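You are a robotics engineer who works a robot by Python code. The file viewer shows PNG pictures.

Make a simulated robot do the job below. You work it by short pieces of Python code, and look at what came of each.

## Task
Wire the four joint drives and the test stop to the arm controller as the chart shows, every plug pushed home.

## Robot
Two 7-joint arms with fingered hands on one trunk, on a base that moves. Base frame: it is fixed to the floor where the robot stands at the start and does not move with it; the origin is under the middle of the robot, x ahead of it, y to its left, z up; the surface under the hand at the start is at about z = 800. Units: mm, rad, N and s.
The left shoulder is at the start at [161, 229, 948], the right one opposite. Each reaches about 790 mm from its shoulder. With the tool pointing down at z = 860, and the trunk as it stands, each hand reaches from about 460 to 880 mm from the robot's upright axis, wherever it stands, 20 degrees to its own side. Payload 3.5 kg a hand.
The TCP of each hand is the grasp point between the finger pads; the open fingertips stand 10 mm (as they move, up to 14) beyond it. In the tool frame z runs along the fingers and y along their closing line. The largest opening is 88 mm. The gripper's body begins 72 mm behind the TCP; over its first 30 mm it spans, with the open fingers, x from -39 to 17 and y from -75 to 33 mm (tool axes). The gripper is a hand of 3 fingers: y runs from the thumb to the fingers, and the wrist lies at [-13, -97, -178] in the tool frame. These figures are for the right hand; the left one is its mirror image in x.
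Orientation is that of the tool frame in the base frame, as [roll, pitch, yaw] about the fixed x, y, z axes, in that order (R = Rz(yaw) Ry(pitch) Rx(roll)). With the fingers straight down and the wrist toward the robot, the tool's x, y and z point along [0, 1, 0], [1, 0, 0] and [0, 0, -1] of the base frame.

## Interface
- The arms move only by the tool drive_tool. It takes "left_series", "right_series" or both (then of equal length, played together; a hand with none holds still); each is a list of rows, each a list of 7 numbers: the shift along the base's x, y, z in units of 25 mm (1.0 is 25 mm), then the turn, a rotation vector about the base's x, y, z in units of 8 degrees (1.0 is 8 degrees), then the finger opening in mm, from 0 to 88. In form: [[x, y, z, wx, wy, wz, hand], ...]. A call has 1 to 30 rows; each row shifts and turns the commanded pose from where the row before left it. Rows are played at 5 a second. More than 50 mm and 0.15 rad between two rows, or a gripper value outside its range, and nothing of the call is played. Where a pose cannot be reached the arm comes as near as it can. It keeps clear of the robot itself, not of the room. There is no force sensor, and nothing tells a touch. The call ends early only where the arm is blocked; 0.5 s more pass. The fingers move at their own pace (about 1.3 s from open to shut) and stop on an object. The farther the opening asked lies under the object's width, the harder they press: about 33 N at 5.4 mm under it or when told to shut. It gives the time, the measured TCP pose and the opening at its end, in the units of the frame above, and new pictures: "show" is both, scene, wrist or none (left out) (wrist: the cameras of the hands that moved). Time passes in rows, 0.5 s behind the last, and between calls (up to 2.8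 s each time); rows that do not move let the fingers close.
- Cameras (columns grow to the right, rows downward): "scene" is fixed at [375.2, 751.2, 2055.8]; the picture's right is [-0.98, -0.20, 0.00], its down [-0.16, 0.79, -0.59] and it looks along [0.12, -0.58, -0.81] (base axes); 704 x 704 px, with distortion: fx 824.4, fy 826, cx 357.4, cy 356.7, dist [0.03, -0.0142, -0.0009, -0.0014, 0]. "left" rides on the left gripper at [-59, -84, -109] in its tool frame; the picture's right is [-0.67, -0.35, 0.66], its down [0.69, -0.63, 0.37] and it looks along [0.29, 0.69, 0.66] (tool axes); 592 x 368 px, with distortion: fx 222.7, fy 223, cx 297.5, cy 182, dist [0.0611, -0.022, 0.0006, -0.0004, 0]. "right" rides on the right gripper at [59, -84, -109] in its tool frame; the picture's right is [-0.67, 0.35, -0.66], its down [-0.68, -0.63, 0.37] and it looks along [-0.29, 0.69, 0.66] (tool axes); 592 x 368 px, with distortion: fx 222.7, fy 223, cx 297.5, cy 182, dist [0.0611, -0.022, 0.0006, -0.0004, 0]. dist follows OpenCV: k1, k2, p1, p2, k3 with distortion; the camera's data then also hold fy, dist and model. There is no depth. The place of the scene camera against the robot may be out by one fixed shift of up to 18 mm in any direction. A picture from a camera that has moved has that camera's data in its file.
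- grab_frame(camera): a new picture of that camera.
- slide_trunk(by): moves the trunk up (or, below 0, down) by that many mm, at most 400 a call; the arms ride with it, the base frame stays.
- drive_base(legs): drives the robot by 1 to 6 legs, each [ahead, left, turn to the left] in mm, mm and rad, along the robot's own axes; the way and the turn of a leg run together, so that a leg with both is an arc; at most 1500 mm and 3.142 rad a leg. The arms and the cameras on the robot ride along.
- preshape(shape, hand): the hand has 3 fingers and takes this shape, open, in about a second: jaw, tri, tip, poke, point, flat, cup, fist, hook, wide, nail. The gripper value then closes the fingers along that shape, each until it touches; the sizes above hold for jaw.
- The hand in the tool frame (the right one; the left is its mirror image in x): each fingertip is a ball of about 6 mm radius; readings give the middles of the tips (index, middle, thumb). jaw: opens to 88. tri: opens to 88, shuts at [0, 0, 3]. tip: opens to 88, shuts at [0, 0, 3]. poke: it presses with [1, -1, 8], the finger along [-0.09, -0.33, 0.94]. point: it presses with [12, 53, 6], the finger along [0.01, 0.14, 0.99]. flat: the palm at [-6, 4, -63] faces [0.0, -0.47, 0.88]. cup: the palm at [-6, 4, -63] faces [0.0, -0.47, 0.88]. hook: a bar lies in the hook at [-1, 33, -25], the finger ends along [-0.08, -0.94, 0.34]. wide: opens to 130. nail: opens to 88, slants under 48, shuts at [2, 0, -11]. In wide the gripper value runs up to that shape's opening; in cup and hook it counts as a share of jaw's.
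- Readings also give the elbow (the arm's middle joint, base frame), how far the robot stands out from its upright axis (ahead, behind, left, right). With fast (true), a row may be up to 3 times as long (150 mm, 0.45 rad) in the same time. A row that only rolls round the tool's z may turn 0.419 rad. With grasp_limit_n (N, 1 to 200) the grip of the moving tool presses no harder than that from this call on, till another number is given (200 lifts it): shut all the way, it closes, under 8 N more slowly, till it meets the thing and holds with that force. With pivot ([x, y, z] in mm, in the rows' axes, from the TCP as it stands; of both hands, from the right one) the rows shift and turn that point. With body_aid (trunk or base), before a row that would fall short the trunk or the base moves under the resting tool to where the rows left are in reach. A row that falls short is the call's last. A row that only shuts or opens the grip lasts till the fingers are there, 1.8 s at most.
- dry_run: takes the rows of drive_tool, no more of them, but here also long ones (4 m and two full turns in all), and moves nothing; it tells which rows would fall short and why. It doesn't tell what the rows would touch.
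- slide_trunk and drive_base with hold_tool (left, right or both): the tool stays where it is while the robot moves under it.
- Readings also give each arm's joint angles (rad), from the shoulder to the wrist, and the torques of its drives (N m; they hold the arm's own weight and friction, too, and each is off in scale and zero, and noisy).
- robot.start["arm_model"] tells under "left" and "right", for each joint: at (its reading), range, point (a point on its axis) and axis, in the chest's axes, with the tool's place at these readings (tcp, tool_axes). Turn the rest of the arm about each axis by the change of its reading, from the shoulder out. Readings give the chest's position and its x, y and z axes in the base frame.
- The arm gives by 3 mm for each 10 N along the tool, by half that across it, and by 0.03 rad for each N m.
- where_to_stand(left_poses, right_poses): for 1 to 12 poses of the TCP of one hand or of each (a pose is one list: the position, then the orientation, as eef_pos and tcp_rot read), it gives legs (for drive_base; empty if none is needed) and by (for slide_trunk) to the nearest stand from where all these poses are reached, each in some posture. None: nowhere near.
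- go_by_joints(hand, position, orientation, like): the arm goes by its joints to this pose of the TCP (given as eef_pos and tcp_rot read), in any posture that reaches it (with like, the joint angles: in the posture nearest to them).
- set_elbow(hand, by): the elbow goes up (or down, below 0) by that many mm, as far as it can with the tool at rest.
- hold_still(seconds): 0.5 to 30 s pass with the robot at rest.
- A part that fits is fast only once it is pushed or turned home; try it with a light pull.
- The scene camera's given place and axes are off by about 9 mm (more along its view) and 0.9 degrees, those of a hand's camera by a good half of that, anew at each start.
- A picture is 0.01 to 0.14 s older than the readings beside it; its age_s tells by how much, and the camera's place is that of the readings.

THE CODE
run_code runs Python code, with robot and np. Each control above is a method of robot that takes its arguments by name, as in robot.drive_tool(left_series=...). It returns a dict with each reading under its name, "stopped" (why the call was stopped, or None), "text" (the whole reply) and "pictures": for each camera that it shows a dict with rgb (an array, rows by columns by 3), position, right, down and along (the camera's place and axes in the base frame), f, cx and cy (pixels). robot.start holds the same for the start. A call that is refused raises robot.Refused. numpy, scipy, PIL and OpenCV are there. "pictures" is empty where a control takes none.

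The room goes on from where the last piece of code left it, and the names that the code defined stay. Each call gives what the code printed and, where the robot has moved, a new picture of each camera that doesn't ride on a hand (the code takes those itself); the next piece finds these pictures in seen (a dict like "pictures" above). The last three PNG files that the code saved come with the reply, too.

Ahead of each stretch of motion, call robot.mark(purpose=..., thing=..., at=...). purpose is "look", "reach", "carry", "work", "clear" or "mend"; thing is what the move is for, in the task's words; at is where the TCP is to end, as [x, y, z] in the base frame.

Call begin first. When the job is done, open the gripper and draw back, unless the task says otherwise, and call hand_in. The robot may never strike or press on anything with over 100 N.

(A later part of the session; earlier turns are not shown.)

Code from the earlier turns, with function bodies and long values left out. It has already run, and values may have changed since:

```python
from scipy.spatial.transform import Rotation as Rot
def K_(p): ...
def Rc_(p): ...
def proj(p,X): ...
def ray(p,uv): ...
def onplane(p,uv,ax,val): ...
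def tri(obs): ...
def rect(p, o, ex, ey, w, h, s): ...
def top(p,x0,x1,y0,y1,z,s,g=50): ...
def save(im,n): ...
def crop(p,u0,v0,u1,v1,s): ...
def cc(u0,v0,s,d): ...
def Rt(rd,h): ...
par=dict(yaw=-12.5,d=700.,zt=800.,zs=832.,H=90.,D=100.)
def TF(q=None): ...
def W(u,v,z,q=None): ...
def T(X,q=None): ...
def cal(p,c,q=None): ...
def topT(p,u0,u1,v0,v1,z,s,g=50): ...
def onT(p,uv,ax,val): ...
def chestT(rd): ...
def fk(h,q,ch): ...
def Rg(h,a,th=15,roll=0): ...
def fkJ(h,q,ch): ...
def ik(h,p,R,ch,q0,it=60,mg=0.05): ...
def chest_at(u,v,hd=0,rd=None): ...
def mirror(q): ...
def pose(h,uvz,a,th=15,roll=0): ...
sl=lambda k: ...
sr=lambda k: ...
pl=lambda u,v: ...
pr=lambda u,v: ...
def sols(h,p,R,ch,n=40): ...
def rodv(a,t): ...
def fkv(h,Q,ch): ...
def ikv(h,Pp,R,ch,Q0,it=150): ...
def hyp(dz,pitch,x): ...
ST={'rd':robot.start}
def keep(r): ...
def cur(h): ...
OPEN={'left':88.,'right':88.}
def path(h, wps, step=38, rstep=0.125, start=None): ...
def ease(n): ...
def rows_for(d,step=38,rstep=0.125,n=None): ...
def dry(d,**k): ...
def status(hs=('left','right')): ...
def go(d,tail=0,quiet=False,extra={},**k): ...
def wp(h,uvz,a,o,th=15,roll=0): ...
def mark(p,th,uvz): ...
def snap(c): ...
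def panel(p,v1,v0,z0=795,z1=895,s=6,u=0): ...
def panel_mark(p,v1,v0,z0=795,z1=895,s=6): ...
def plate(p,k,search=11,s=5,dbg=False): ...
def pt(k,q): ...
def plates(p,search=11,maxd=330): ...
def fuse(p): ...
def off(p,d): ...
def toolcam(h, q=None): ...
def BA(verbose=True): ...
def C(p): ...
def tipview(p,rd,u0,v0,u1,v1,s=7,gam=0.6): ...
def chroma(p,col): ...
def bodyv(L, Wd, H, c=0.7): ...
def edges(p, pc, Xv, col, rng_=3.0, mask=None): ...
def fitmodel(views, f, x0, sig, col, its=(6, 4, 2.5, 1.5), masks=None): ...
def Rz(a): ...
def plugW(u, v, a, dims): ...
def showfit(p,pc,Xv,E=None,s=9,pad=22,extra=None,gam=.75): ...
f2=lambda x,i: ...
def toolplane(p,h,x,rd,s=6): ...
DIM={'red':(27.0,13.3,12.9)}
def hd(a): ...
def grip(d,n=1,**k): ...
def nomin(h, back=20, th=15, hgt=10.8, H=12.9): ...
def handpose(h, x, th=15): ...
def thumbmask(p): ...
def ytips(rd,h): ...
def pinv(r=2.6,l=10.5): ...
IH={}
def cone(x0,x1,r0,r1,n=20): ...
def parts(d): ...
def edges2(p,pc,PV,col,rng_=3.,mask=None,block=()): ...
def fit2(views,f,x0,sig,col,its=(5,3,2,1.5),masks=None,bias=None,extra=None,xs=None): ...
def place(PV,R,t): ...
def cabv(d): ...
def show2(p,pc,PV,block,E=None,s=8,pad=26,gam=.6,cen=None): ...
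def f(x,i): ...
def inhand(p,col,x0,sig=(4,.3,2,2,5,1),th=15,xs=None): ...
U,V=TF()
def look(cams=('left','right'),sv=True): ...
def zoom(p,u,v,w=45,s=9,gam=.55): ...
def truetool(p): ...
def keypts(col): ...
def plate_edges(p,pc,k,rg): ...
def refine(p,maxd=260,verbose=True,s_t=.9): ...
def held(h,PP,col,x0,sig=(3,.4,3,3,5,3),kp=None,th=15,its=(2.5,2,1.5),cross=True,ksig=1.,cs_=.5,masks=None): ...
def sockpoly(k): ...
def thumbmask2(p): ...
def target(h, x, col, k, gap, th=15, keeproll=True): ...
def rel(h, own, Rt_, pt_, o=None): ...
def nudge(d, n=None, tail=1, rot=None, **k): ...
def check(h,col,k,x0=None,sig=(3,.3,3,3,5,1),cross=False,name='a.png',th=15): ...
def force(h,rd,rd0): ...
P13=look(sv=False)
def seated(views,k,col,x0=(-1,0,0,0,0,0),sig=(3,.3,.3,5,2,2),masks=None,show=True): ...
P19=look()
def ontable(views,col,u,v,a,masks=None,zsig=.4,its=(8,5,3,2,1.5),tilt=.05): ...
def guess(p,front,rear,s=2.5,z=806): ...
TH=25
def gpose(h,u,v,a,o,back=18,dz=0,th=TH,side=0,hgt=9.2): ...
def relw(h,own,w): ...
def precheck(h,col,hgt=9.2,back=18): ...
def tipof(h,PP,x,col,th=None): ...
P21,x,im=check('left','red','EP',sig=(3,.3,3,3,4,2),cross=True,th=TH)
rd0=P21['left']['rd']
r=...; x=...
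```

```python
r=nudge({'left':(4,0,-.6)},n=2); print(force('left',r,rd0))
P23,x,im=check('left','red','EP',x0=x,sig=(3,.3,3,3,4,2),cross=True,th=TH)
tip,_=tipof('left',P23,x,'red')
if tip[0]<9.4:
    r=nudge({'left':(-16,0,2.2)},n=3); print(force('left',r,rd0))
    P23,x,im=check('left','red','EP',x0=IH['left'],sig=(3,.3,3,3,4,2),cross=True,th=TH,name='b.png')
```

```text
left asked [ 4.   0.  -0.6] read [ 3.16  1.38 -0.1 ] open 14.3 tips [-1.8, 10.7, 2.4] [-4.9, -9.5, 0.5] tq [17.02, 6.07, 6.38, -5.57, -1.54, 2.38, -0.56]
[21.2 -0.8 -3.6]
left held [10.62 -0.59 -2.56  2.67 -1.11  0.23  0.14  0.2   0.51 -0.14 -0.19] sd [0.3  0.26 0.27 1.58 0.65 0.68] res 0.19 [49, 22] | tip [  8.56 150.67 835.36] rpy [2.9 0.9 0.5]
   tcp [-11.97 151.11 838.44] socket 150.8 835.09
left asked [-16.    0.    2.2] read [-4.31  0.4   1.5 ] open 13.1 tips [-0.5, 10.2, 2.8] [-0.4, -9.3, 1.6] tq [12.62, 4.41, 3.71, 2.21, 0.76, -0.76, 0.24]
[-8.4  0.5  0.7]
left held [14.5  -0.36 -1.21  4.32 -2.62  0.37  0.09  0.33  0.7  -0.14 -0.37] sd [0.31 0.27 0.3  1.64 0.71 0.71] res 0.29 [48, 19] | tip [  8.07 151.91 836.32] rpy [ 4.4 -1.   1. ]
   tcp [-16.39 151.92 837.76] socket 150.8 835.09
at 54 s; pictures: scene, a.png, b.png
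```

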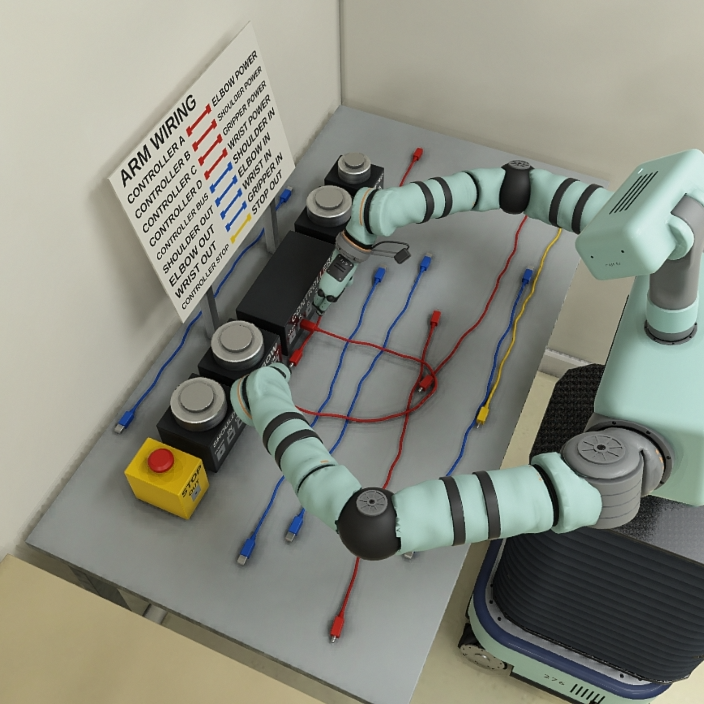

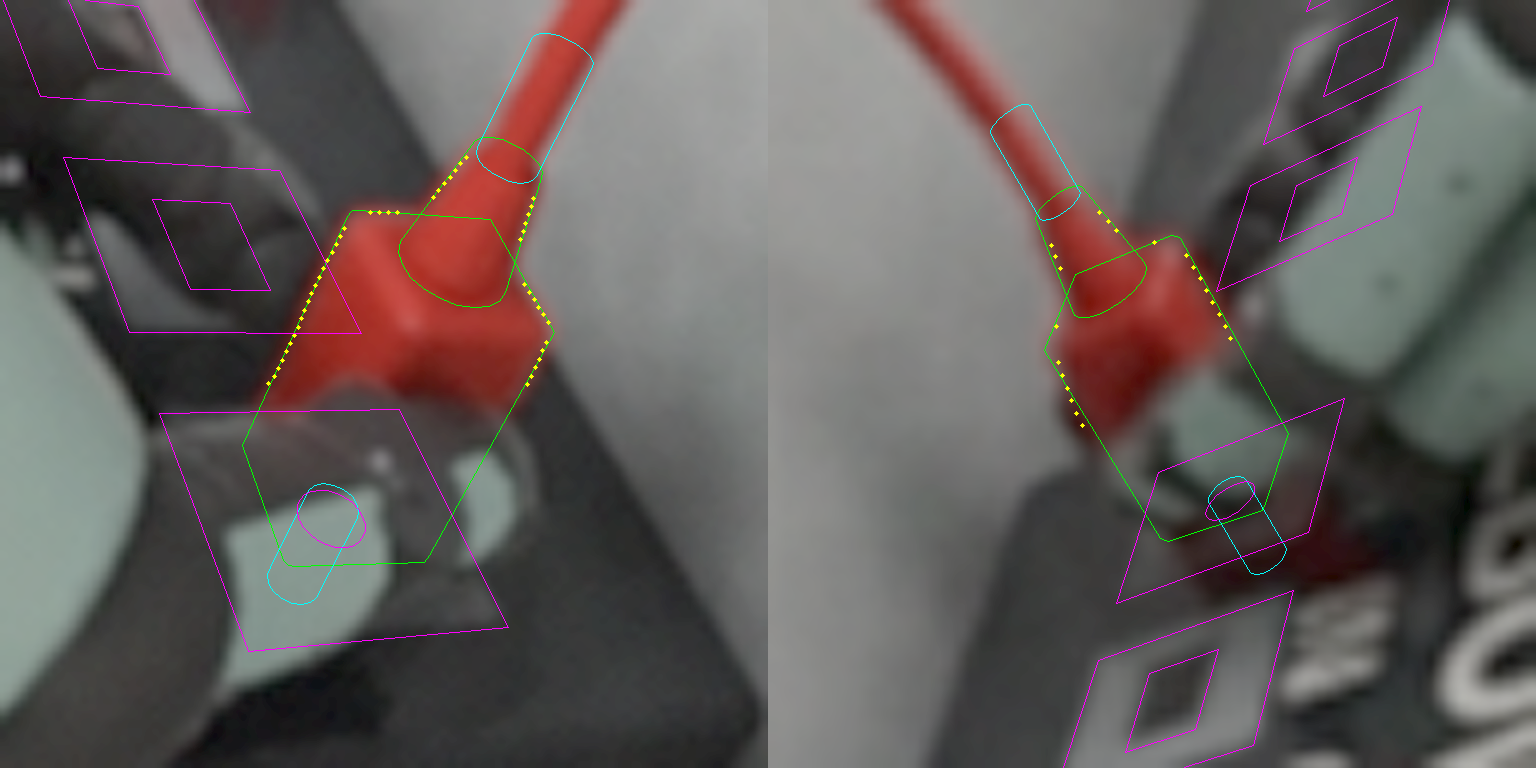

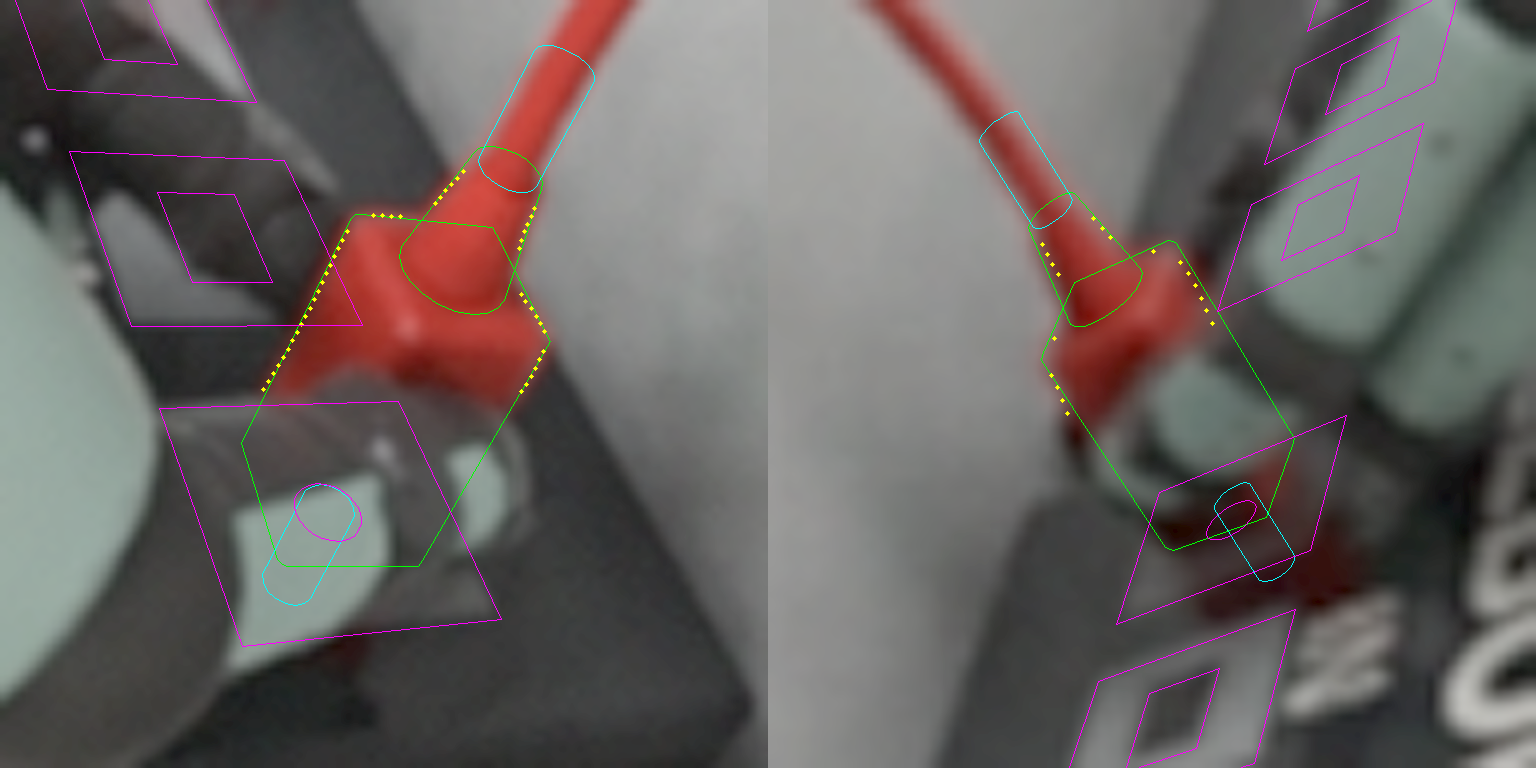

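```python
g=guess(P19['right'],(690,418),(668,478)); print(g)
xR1,im=ontable([P19['right'],P13['left']],'red',-17,56,90); save(im,'a.png')
save(topT(C(P19['right']),-80,10,-120,90,802,6,10),'b.png')
S=snap('scene'); save(topT(C(S),-500,260,-720,560,805,1.25),'c.png')
```

```text
(np.float64(-17.620588750499905), np.float64(53.081824602985776), np.float64(91.84355951243249))
red on table [-17.05  52.62  89.62   0.67  -0.     0.  ] sd [0.18 0.17 0.5 ] res 0.2 [51, 41]
at 54 s; pictures: a.png, b.png, c.png
```

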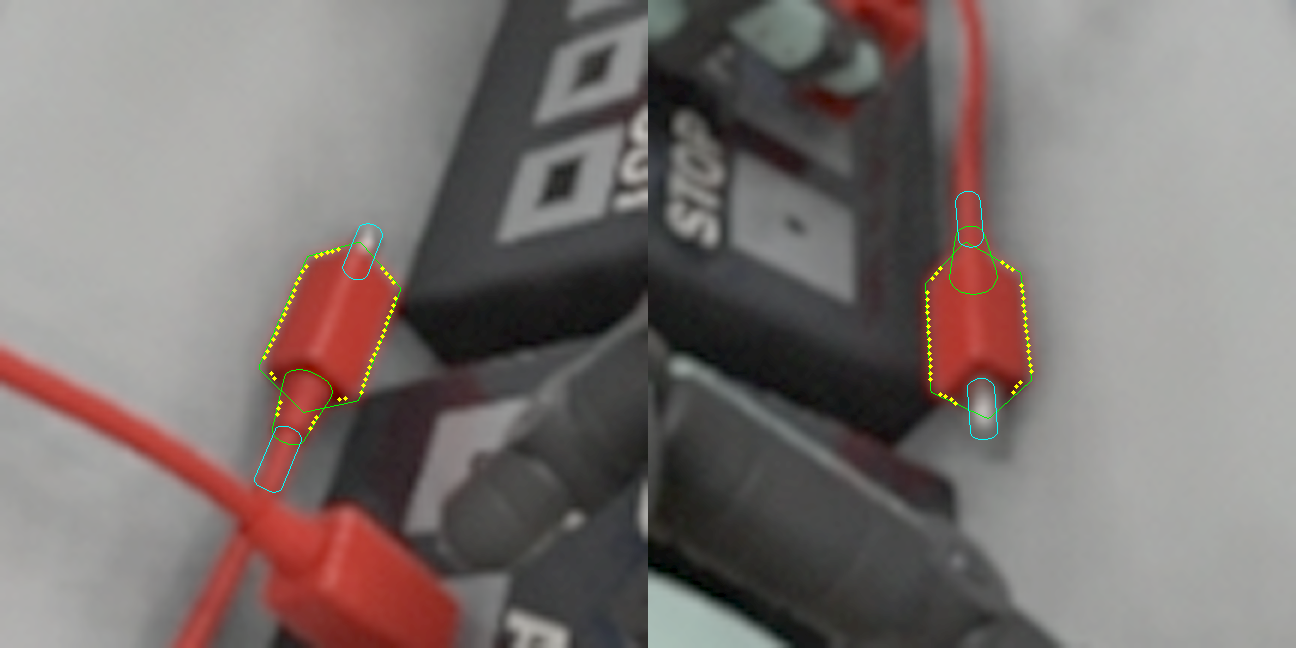

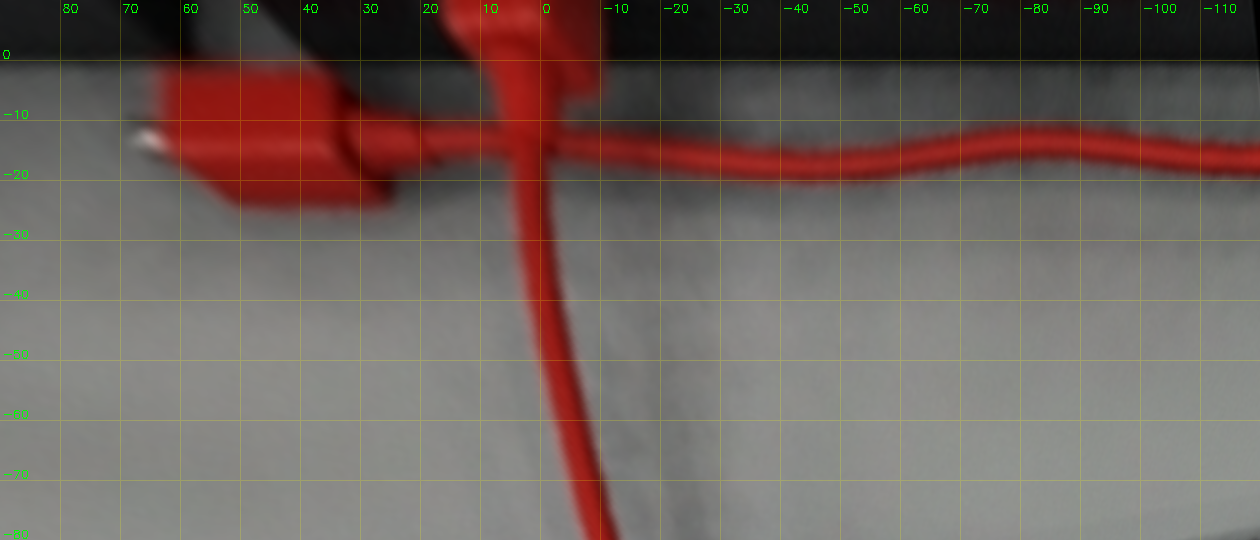

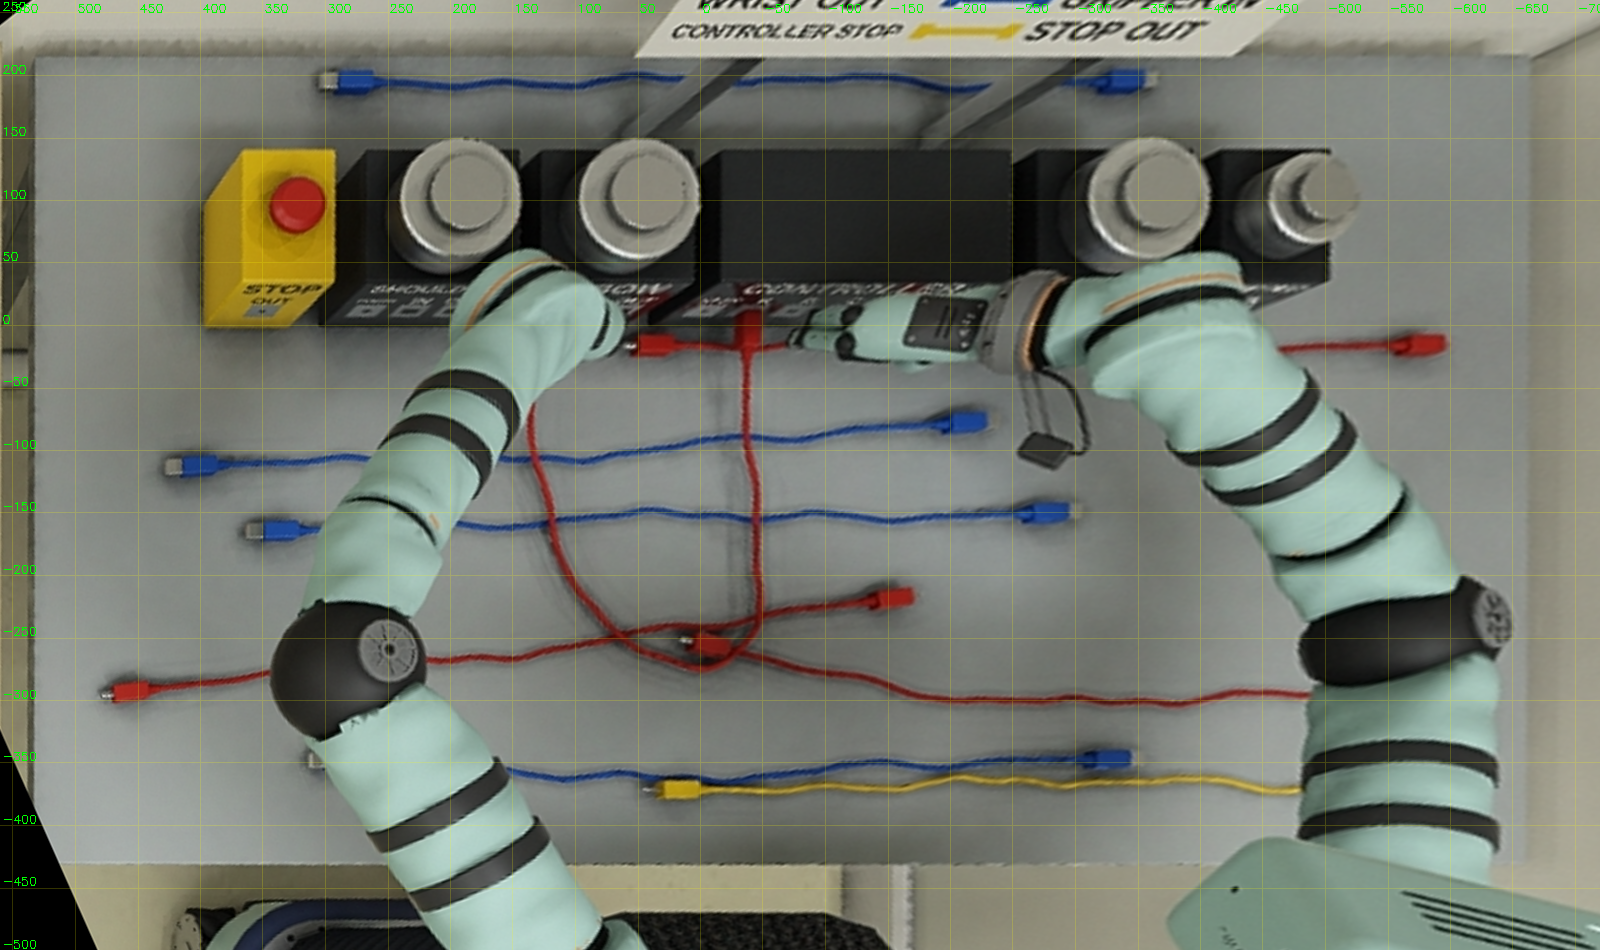

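```python
mark('clear','red plug in ELBOW POWER',(-24,151,862))
r=grip({'left':29})
plan={'left':[wp('left',(-26,151,862),U,29,th=27),wp('left',(-30,85,868),U,29,th=33),wp('left',(-20,40,845),U,29,th=35),wp('left',(-12,39,825),U,29,th=35)],
      'right':[wp('right',(-100,-160,905),hd(-35),24,th=20),wp('right',(-100,-430,905),hd(-80),24,th=25),wp('right',(-25,-570,862),hd(-90),24,th=25)]}
dry(plan)
ch=chestT(ST['rd']); q=np.array(ST['rd']['right_joint angles'])
f,_=path('right',plan['right']); pp,rr,_=f(np.linspace(0,1,15))
for a,b in zip(pp,rr): q,e,pts=ik('right',a,b.as_matrix(),ch,q)
print(q,e,T(pts[3]))
```

```text
left 28.3 [[-0.4, 20.7, 3.9], [6.8, -4.0, -40.7], [-1.5, -21.2, 1.7]] [-20.  151.9 838.7]
17 rows: every row is in reach
left fingertips at the last pose, as now bent (base frame): [[655.0, -142.0, 821.0], [642.0, -113.0, 862.0], [663.0, -101.0, 822.0]]
right fingertips at the last pose, as now bent (base frame): [[522.0, -713.0, 860.0], [504.0, -696.0, 902.0], [485.0, -703.0, 861.0]]
[ 1.14  1.32 -0.85  1.18  1.29 -1.1   0.43] 0.0649684507146693 [-408.96 -507.06 1041.55]
at 55 s; pictures: scene
```

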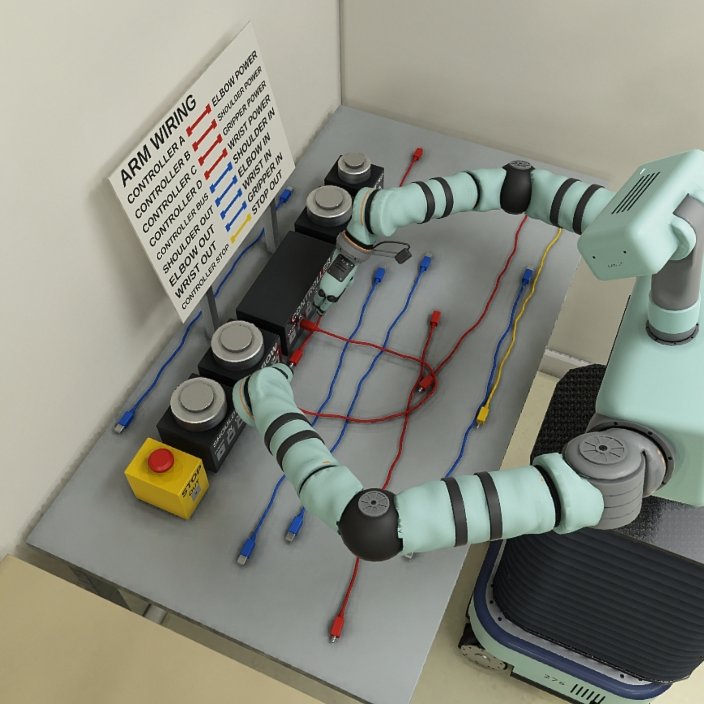

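```python
mark('reach','red cable along the boxes',(-12,39,825))
r=go(plan)
P24=look()
for p in P24.values(): refine(p)
print(T(truetool(P24['left'])[1]),r['left_fingertips'])
x,im=seated([P24['left']],'EP','red'); save(im,'a.png')
```

```text
left T [-12.9  37.1 823.5] open 28.5 elbow [-294.  334. 1069.] q [ 1.67  0.85 -1.58  1.44  1.74 -0.45 -0.73]
right T [ -25.7 -568.4  861.7] open 20.7 elbow [-411. -507. 1043.] q [ 1.12  1.33 -0.81  1.22  1.28 -1.13  0.46]
  err left [-0.9 -1.9 -1.5] [0.2 0.2 0.2]
  err right [-0.7  1.6 -0.3] [ 0.2 -0.  -0.3]
left refined [ 0.27 -0.43 -0.12] [-0.02  0.03  0.01] n 121 / 141 ['C', 'CS', 'EI', 'EO'] res 0.15
right no plates
[-13.76  37.43 822.58] [[-0.4, 20.0, 3.9], [7.6, -3.1, -40.0], [-0.1, -21.1, 2.0]]
numpy/_core/fromnumeric.py:3860: RuntimeWarning: Mean of empty slice.
  return _methods._mean(a, axis=axis, dtype=dtype,
numpy/_core/_methods.py:144: RuntimeWarning: invalid value encountered in scalar divide
  ret = ret.dtype.type(ret / rcount)
EP seated: front face u -1.00 +-3.00 [0. 0. 0. 0. 0.] res nan [0]
at 60 s; pictures: scene, left.png, right.png, a.png
```

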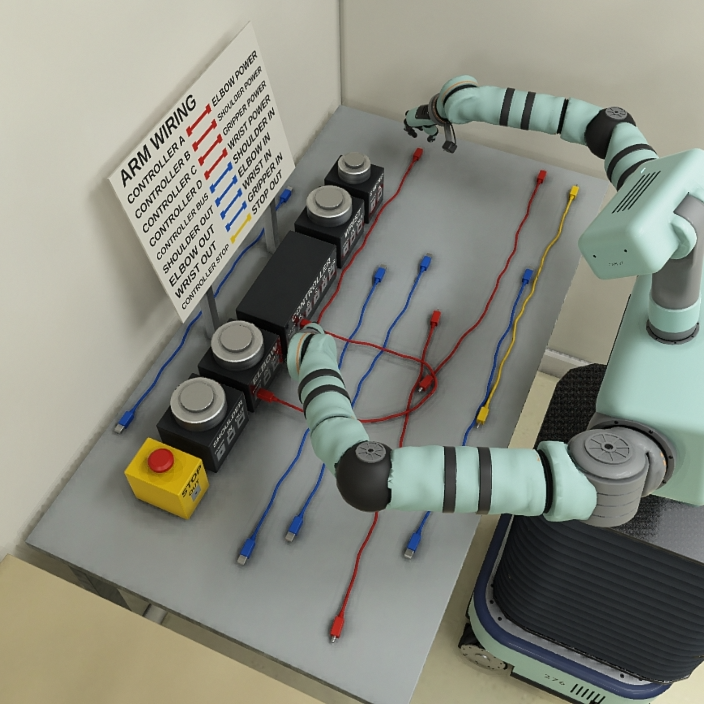

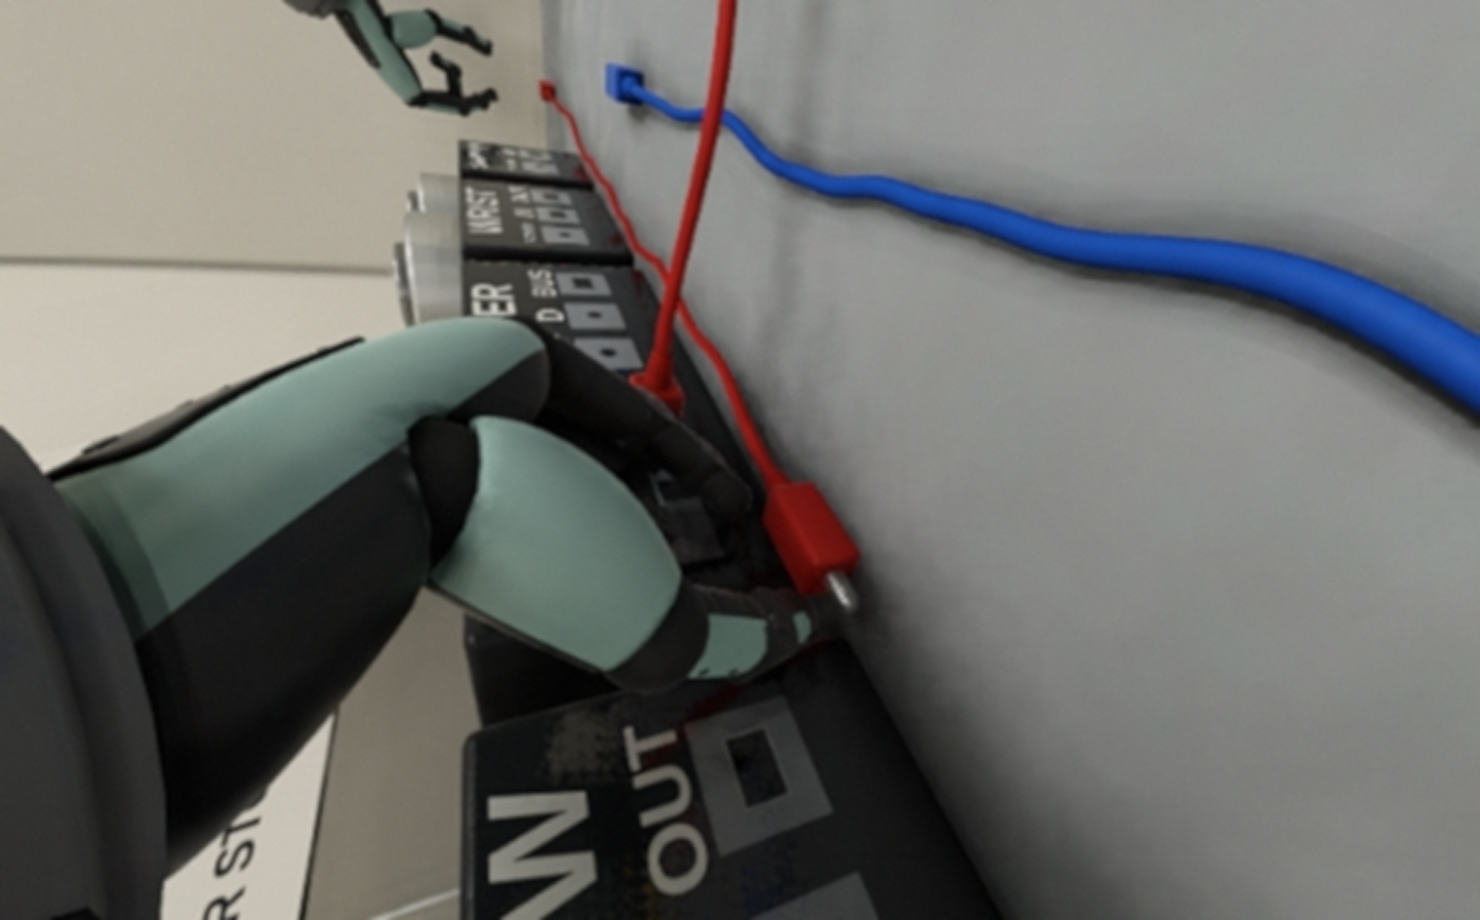

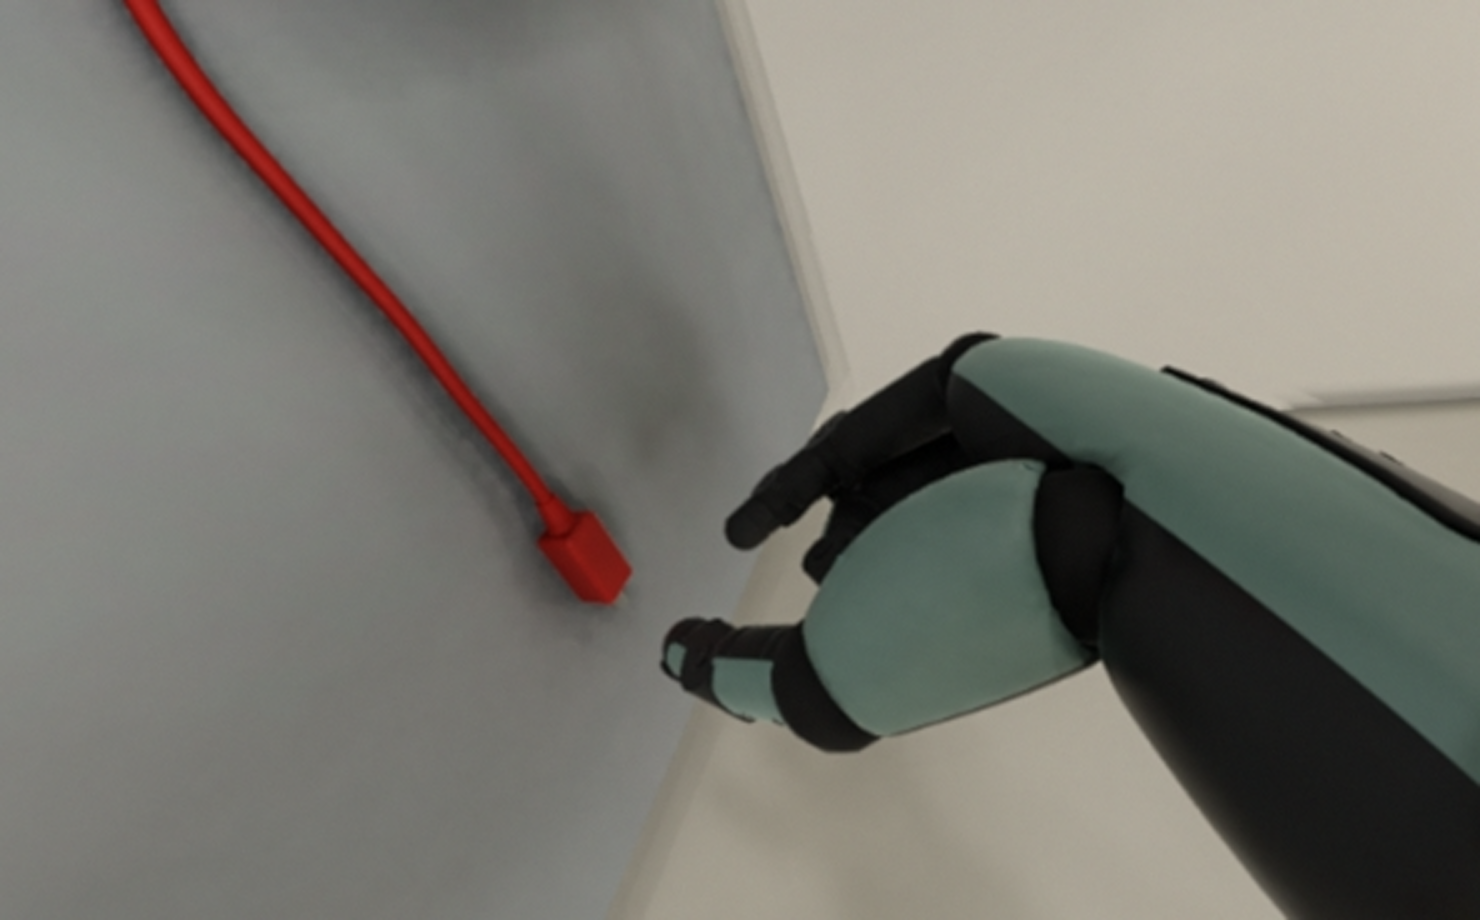

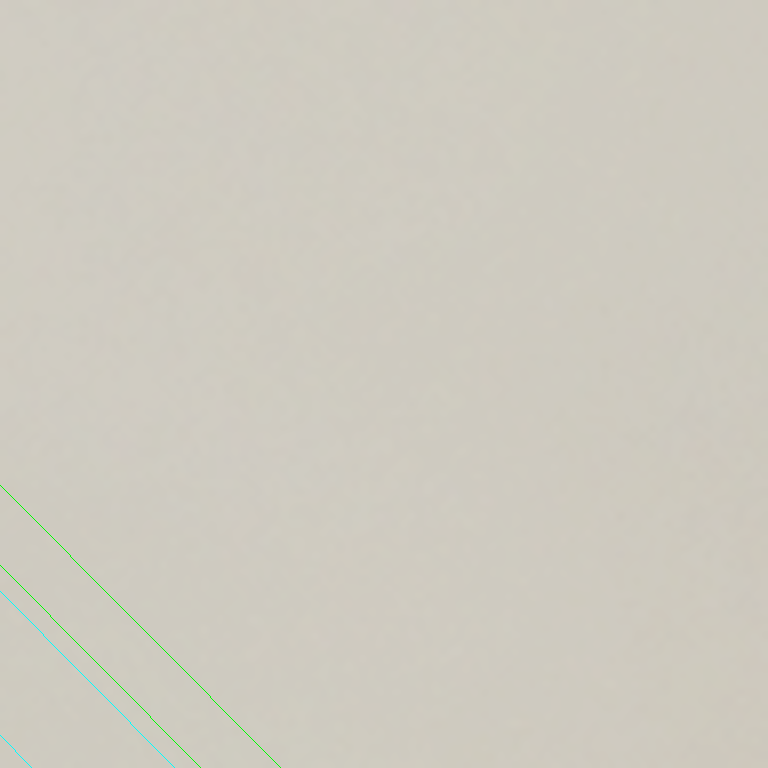

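```python
own=P24['left']
mark('work','red plug lying against the boxes',(-60,34,809.5))
r=go({'left':[relw('left',own,wp('left',(-9.8,38.1,820),U,29,th=35)),relw('left',own,wp('left',(-9.5,38.1,809.8),U,29,th=35))]},step=4)
p=fuse(snap('left')); refine(p); print(T(truetool(p)[1]),force('left',r,own['rd'])); save(zoom(p,310,225,55,8),'a.png')
r=go({'left':[relw('left',p,wp('left',(-62,33,809.8),U,29,th=35))]},step=8)
p=fuse(snap('left')); refine(p); save(crop(p,0,0,592,368,2.5),'left.png')
```

```text
left T [ -9.6  38.7 810.4] open 31.7 elbow [-295.  331. 1057.] q [ 1.64  0.83 -1.57  1.41  1.74 -0.44 -0.77]
  err left [-0.9  1.  -0.3] [ 0.4 -0.   0.1]
left refined [ 0.48 -0.55  0.28] [-0.03  0.01  0.05] n 71 / 82 ['C', 'CS', 'EI', 'EO'] res 0.16
[ -9.92  39.09 810.06] [ 2.8 -0.8 -1.1]
left T [-59.9  32.4 810.8] open 31.7 elbow [-309.  354. 1071.] q [ 1.65  0.93 -1.6   1.67  1.28 -0.43 -0.27]
  err left [ 1.7 -0.2  0.7] [-0.2 -0.1  0.3]
left refined [-1.09 -0.46  0.44] [-0.07  0.01 -0.01] n 44 / 55 ['B', 'CS', 'EO'] res 0.15
at 63 s; pictures: scene, a.png, left.png
```

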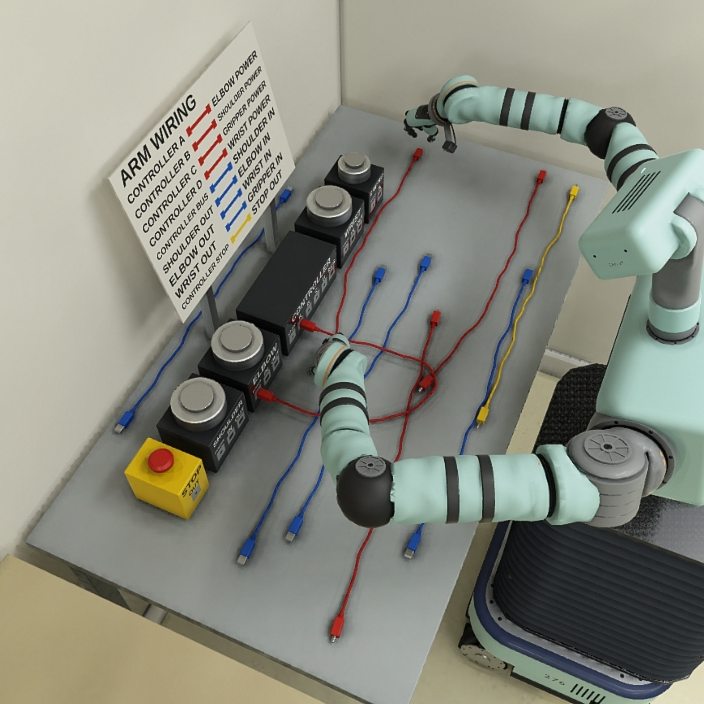

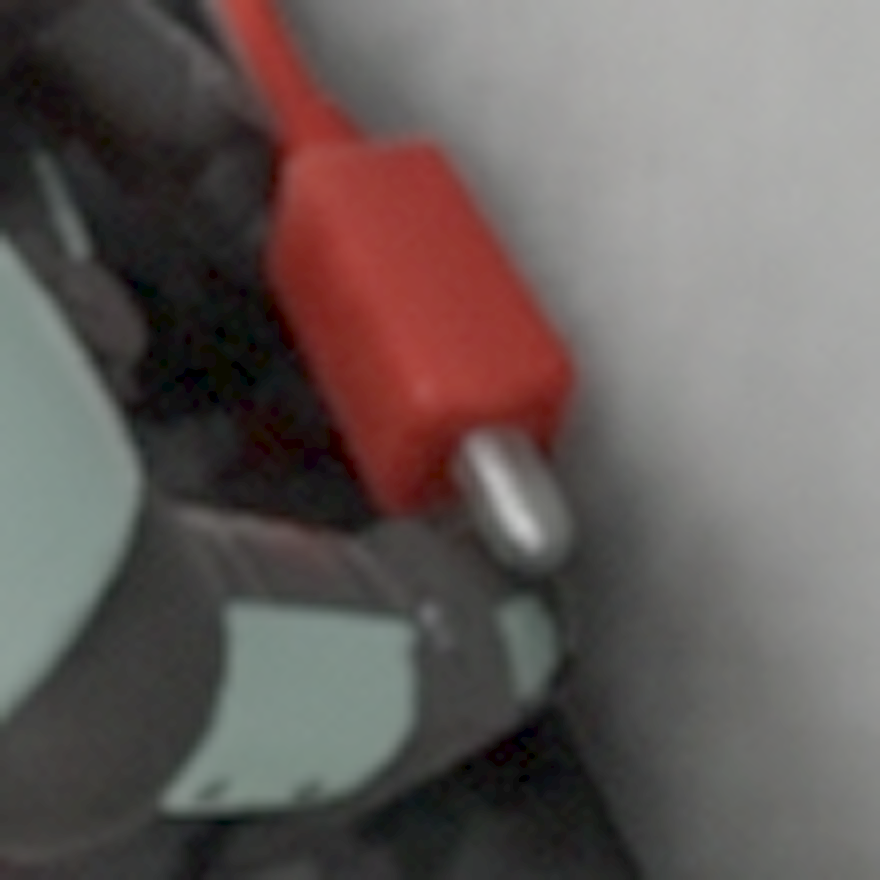

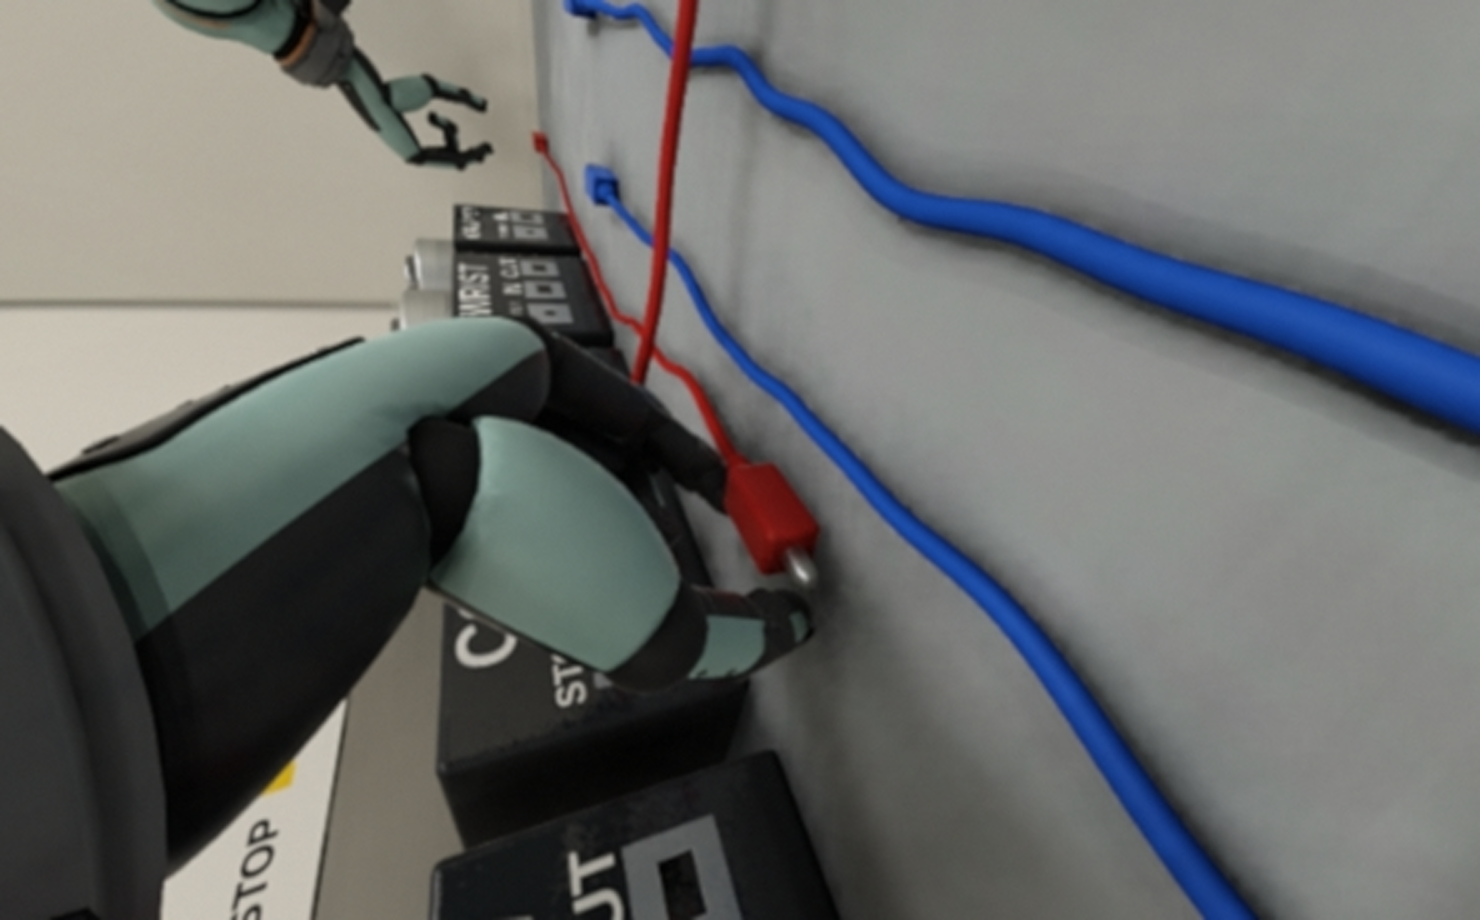

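```python
mark('reach','red cable',(-72,27,842))
plan={'left':[wp('left',(-59,33,832),hd(8),29,th=33),wp('left',(-66,30,850),hd(50),26,th=28),wp('left',(-72,27,842),hd(90),24,th=25)]}
r=go(plan,step=12)
P25=look(sv=False); refine(P25['left'])
save(crop(P25['left'],0,0,592,368,2.5),'left.png')
gl,a=ontable([P25['left']],'red',-68,46,92,masks=[thumbmask2(P25['left'])])
g=guess(P25['right'],(612,592),(555,518)); print(g)
gr,b=ontable([P25['right']],'red',*g); save(np.hstack([a,b]),'a.png')
```

```text
left T [-72.2  26.5 843. ] open 24.8 elbow [-270.  229. 1072.] q [ 1.77  0.51 -1.49  1.47  1.49 -1.94  1.88]
  err left [-0.2 -0.5  1. ] [ 0.3 -0.3 -0.4]
left refined [-0.6  -0.04  0.24] [ 0.05  0.03 -0.07] n 190 / 195 ['A', 'B', 'C', 'CS', 'EO'] res 0.11
red on table [-72.44  47.1   98.27  -0.25   0.     0.  ] sd [0.26 0.31 0.33] res 0.21 [77]
(np.float64(-17.404619579638165), np.float64(-591.3319245427027), np.float64(-88.51781303126019))
red on table [ -17.66 -588.17  -90.31    0.01    0.     -0.  ] sd [0.2  0.26 0.26] res 0.07 [84]
at 67 s; pictures: scene, left.png, a.png
```

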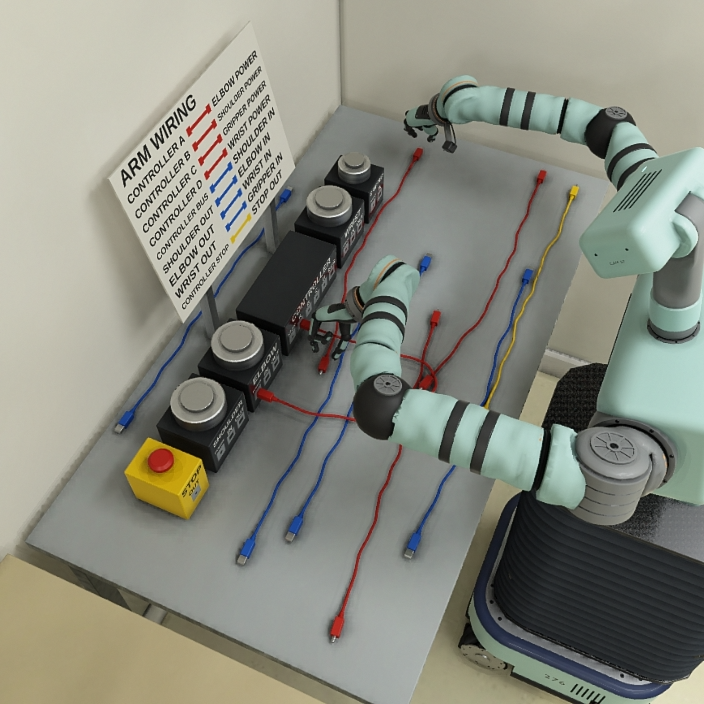

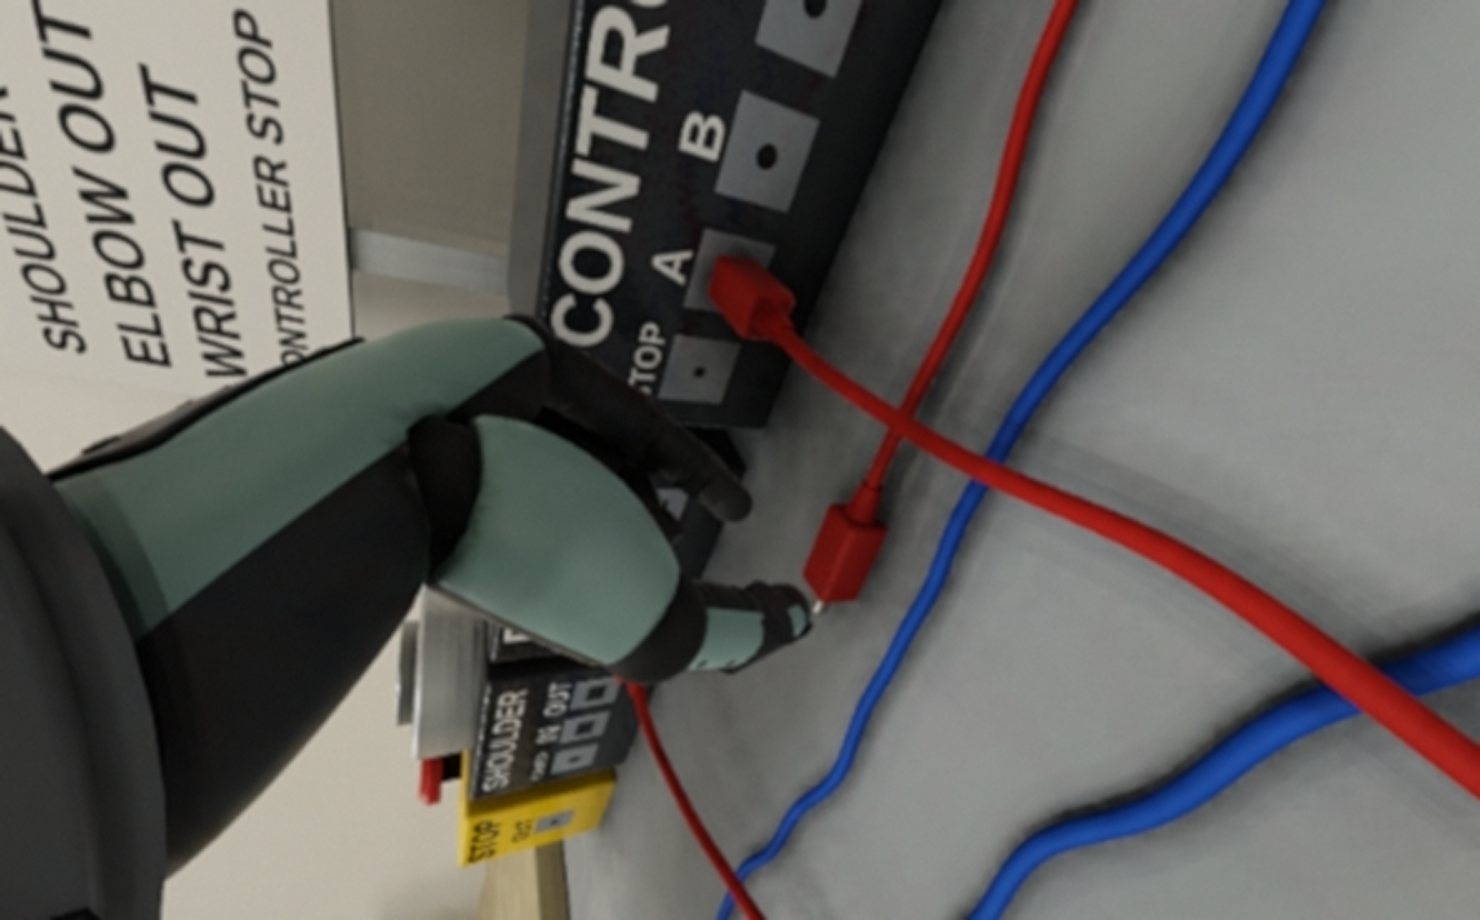

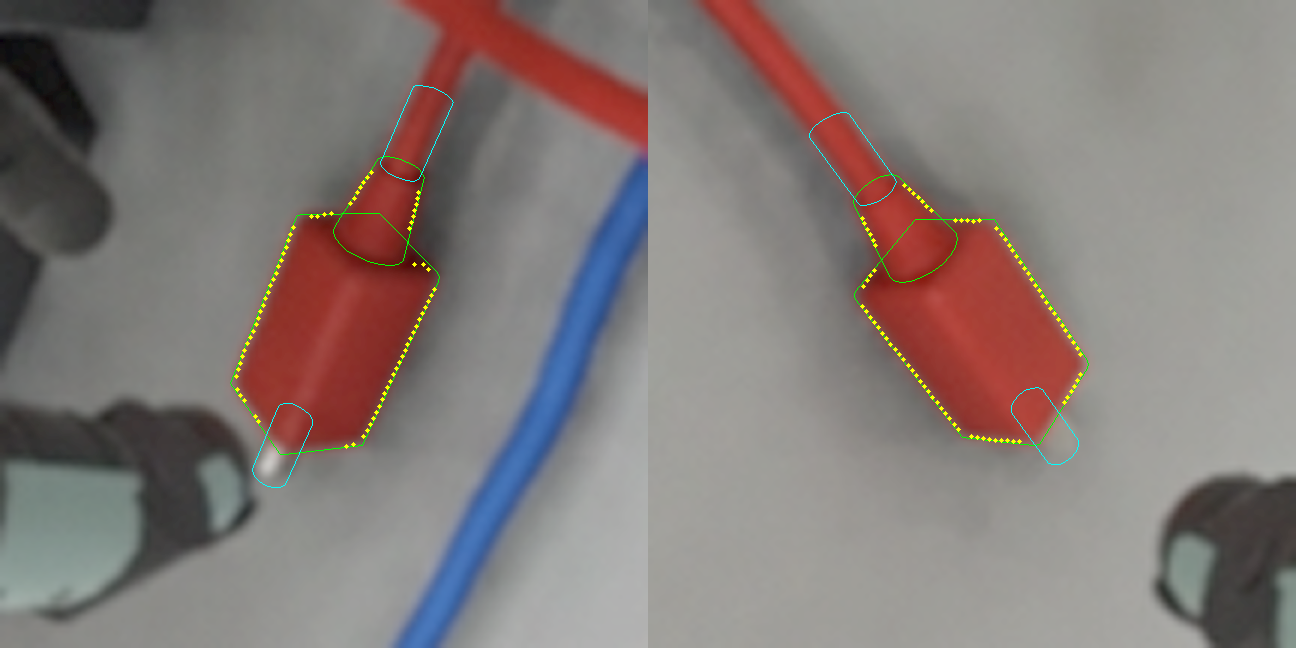

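```python
HG={'red':9.2}
def descend(d,col,o=24,step=6):
    # d: {hand:(picture, fit)}
    for h in d: OPEN[h]=float(o)
    return go({h:[relw(h,p,gpose(h,*g[:3],o,dz=18,hgt=HG[col],back=BK[col])),relw(h,p,gpose(h,*g[:3],o,hgt=HG[col],back=BK[col]))] for h,(p,g) in d.items()},step=step)
BK={'red':18.5}
def settle_close(hs,col,o=4):
    cor={}; ims=[]
    for h in hs:
        x,im=precheck(h,col,back=BK[col]); ims.append(im)
        a=np.arctan2(*(T(cur(h)[0]@Rg(h,[1,0,0],TH).T@[1,0,0]+W(0,0,0))[1::-1]))
        e=np.array([x[0]-BK[col],x[1],x[2]-(DIM[col][2]/2-HG[col])]); print('   off',e.round(1),'yaw',x[5].round(1))
        if abs(e[0])>2.5 or abs(e[1])>1.3 or abs(e[2])>0.9:
            e=np.sign(e)*np.clip(abs(e)-.4,0,None); cor[h]=(e[0]*np.cos(a)-e[1]*np.sin(a),e[0]*np.sin(a)+e[1]*np.cos(a),e[2])
        IH[h]=np.array([x[0],0,-2.2,0,0,0])
    save(np.hstack(ims),'a.png')
    if cor: nudge(cor,tail=0)
    return grip({h:o for h in hs})
mark('reach','red cable',(-70,29,808.5))
r=descend({'left':(P25['left'],gl),'right':(P25['right'],gr)},'red')
r=settle_close(('left','right'),'red')
```

```text
left T [-69.1  28.7 810.4] open 24.6 elbow [-271.  208. 1048.] q [ 1.73  0.43 -1.52  1.34  1.51 -1.97  1.99]
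right T [ -17.7 -567.9  810. ] open 23.1 elbow [-407. -496. 1016.] q [ 1.07  1.23 -0.83  1.12  1.18 -1.01  0.44]
  err left [-0.3 -0.6  1.2] [-0.1 -0.2 -0.2]
  err right [-0.5  1.4  1.7] [ 0.2 -0.1 -0. ]
left held [17.93 -0.13 -4.18 -0.   -0.01  0.69  0.    0.    0.   -0.13 -0.25] sd [0.54 0.46 0.38 0.3  0.29 0.52] res 0.13 [48] | tip [-74.68  56.13 806.05] rpy [-0.2  0.1 98.8]
   tcp z 810.29
   off [-0.6 -0.1 -1.7] yaw 0.7
right no plates
right held [19.86  1.67 -3.97 -0.04 -0.03 -0.21 -0.    0.    0.   -0.07 -0.25] sd [0.52 0.4  0.37 0.3  0.28 0.46] res 0.14 [67] | tip [ -15.99 -598.08  806.18] rpy [  0.1   0.2 -90.5]
   tcp z 810.27
   off [ 1.4  1.7 -1.5] yaw -0.2
left asked [ 0.02 -0.17 -1.33] read [-0.2  -0.46 -0.3 ] open 24.2 tips [0.1, 18.3, 2.9] [1.4, -18.7, 1.8] tq [10.38, 1.79, 2.7, 0.21, 0.51, 0.49, 0.02]
right asked [ 1.26 -0.97 -1.12] read [ 0.23 -1.8   0.6 ] open 24.6 tips [0.0, 18.6, 3.4] [0.6, -19.3, 1.2] tq [13.68, 11.12, 5.11, -0.23, -0.16, 0.08, 0.03]
left 14.3 [[-0.1, 15.8, 3.8], [7.6, -3.1, -40.0], [-0.1, -14.4, 2.4]] [-67.7  29.2 810.5]
right 11.1 [[0.3, 14.5, 4.0], [-7.2, -4.1, -40.2], [0.5, -13.3, 3.1]] [ -15.  -569.3  810.5]
at 71 s; pictures: scene, a.png
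```

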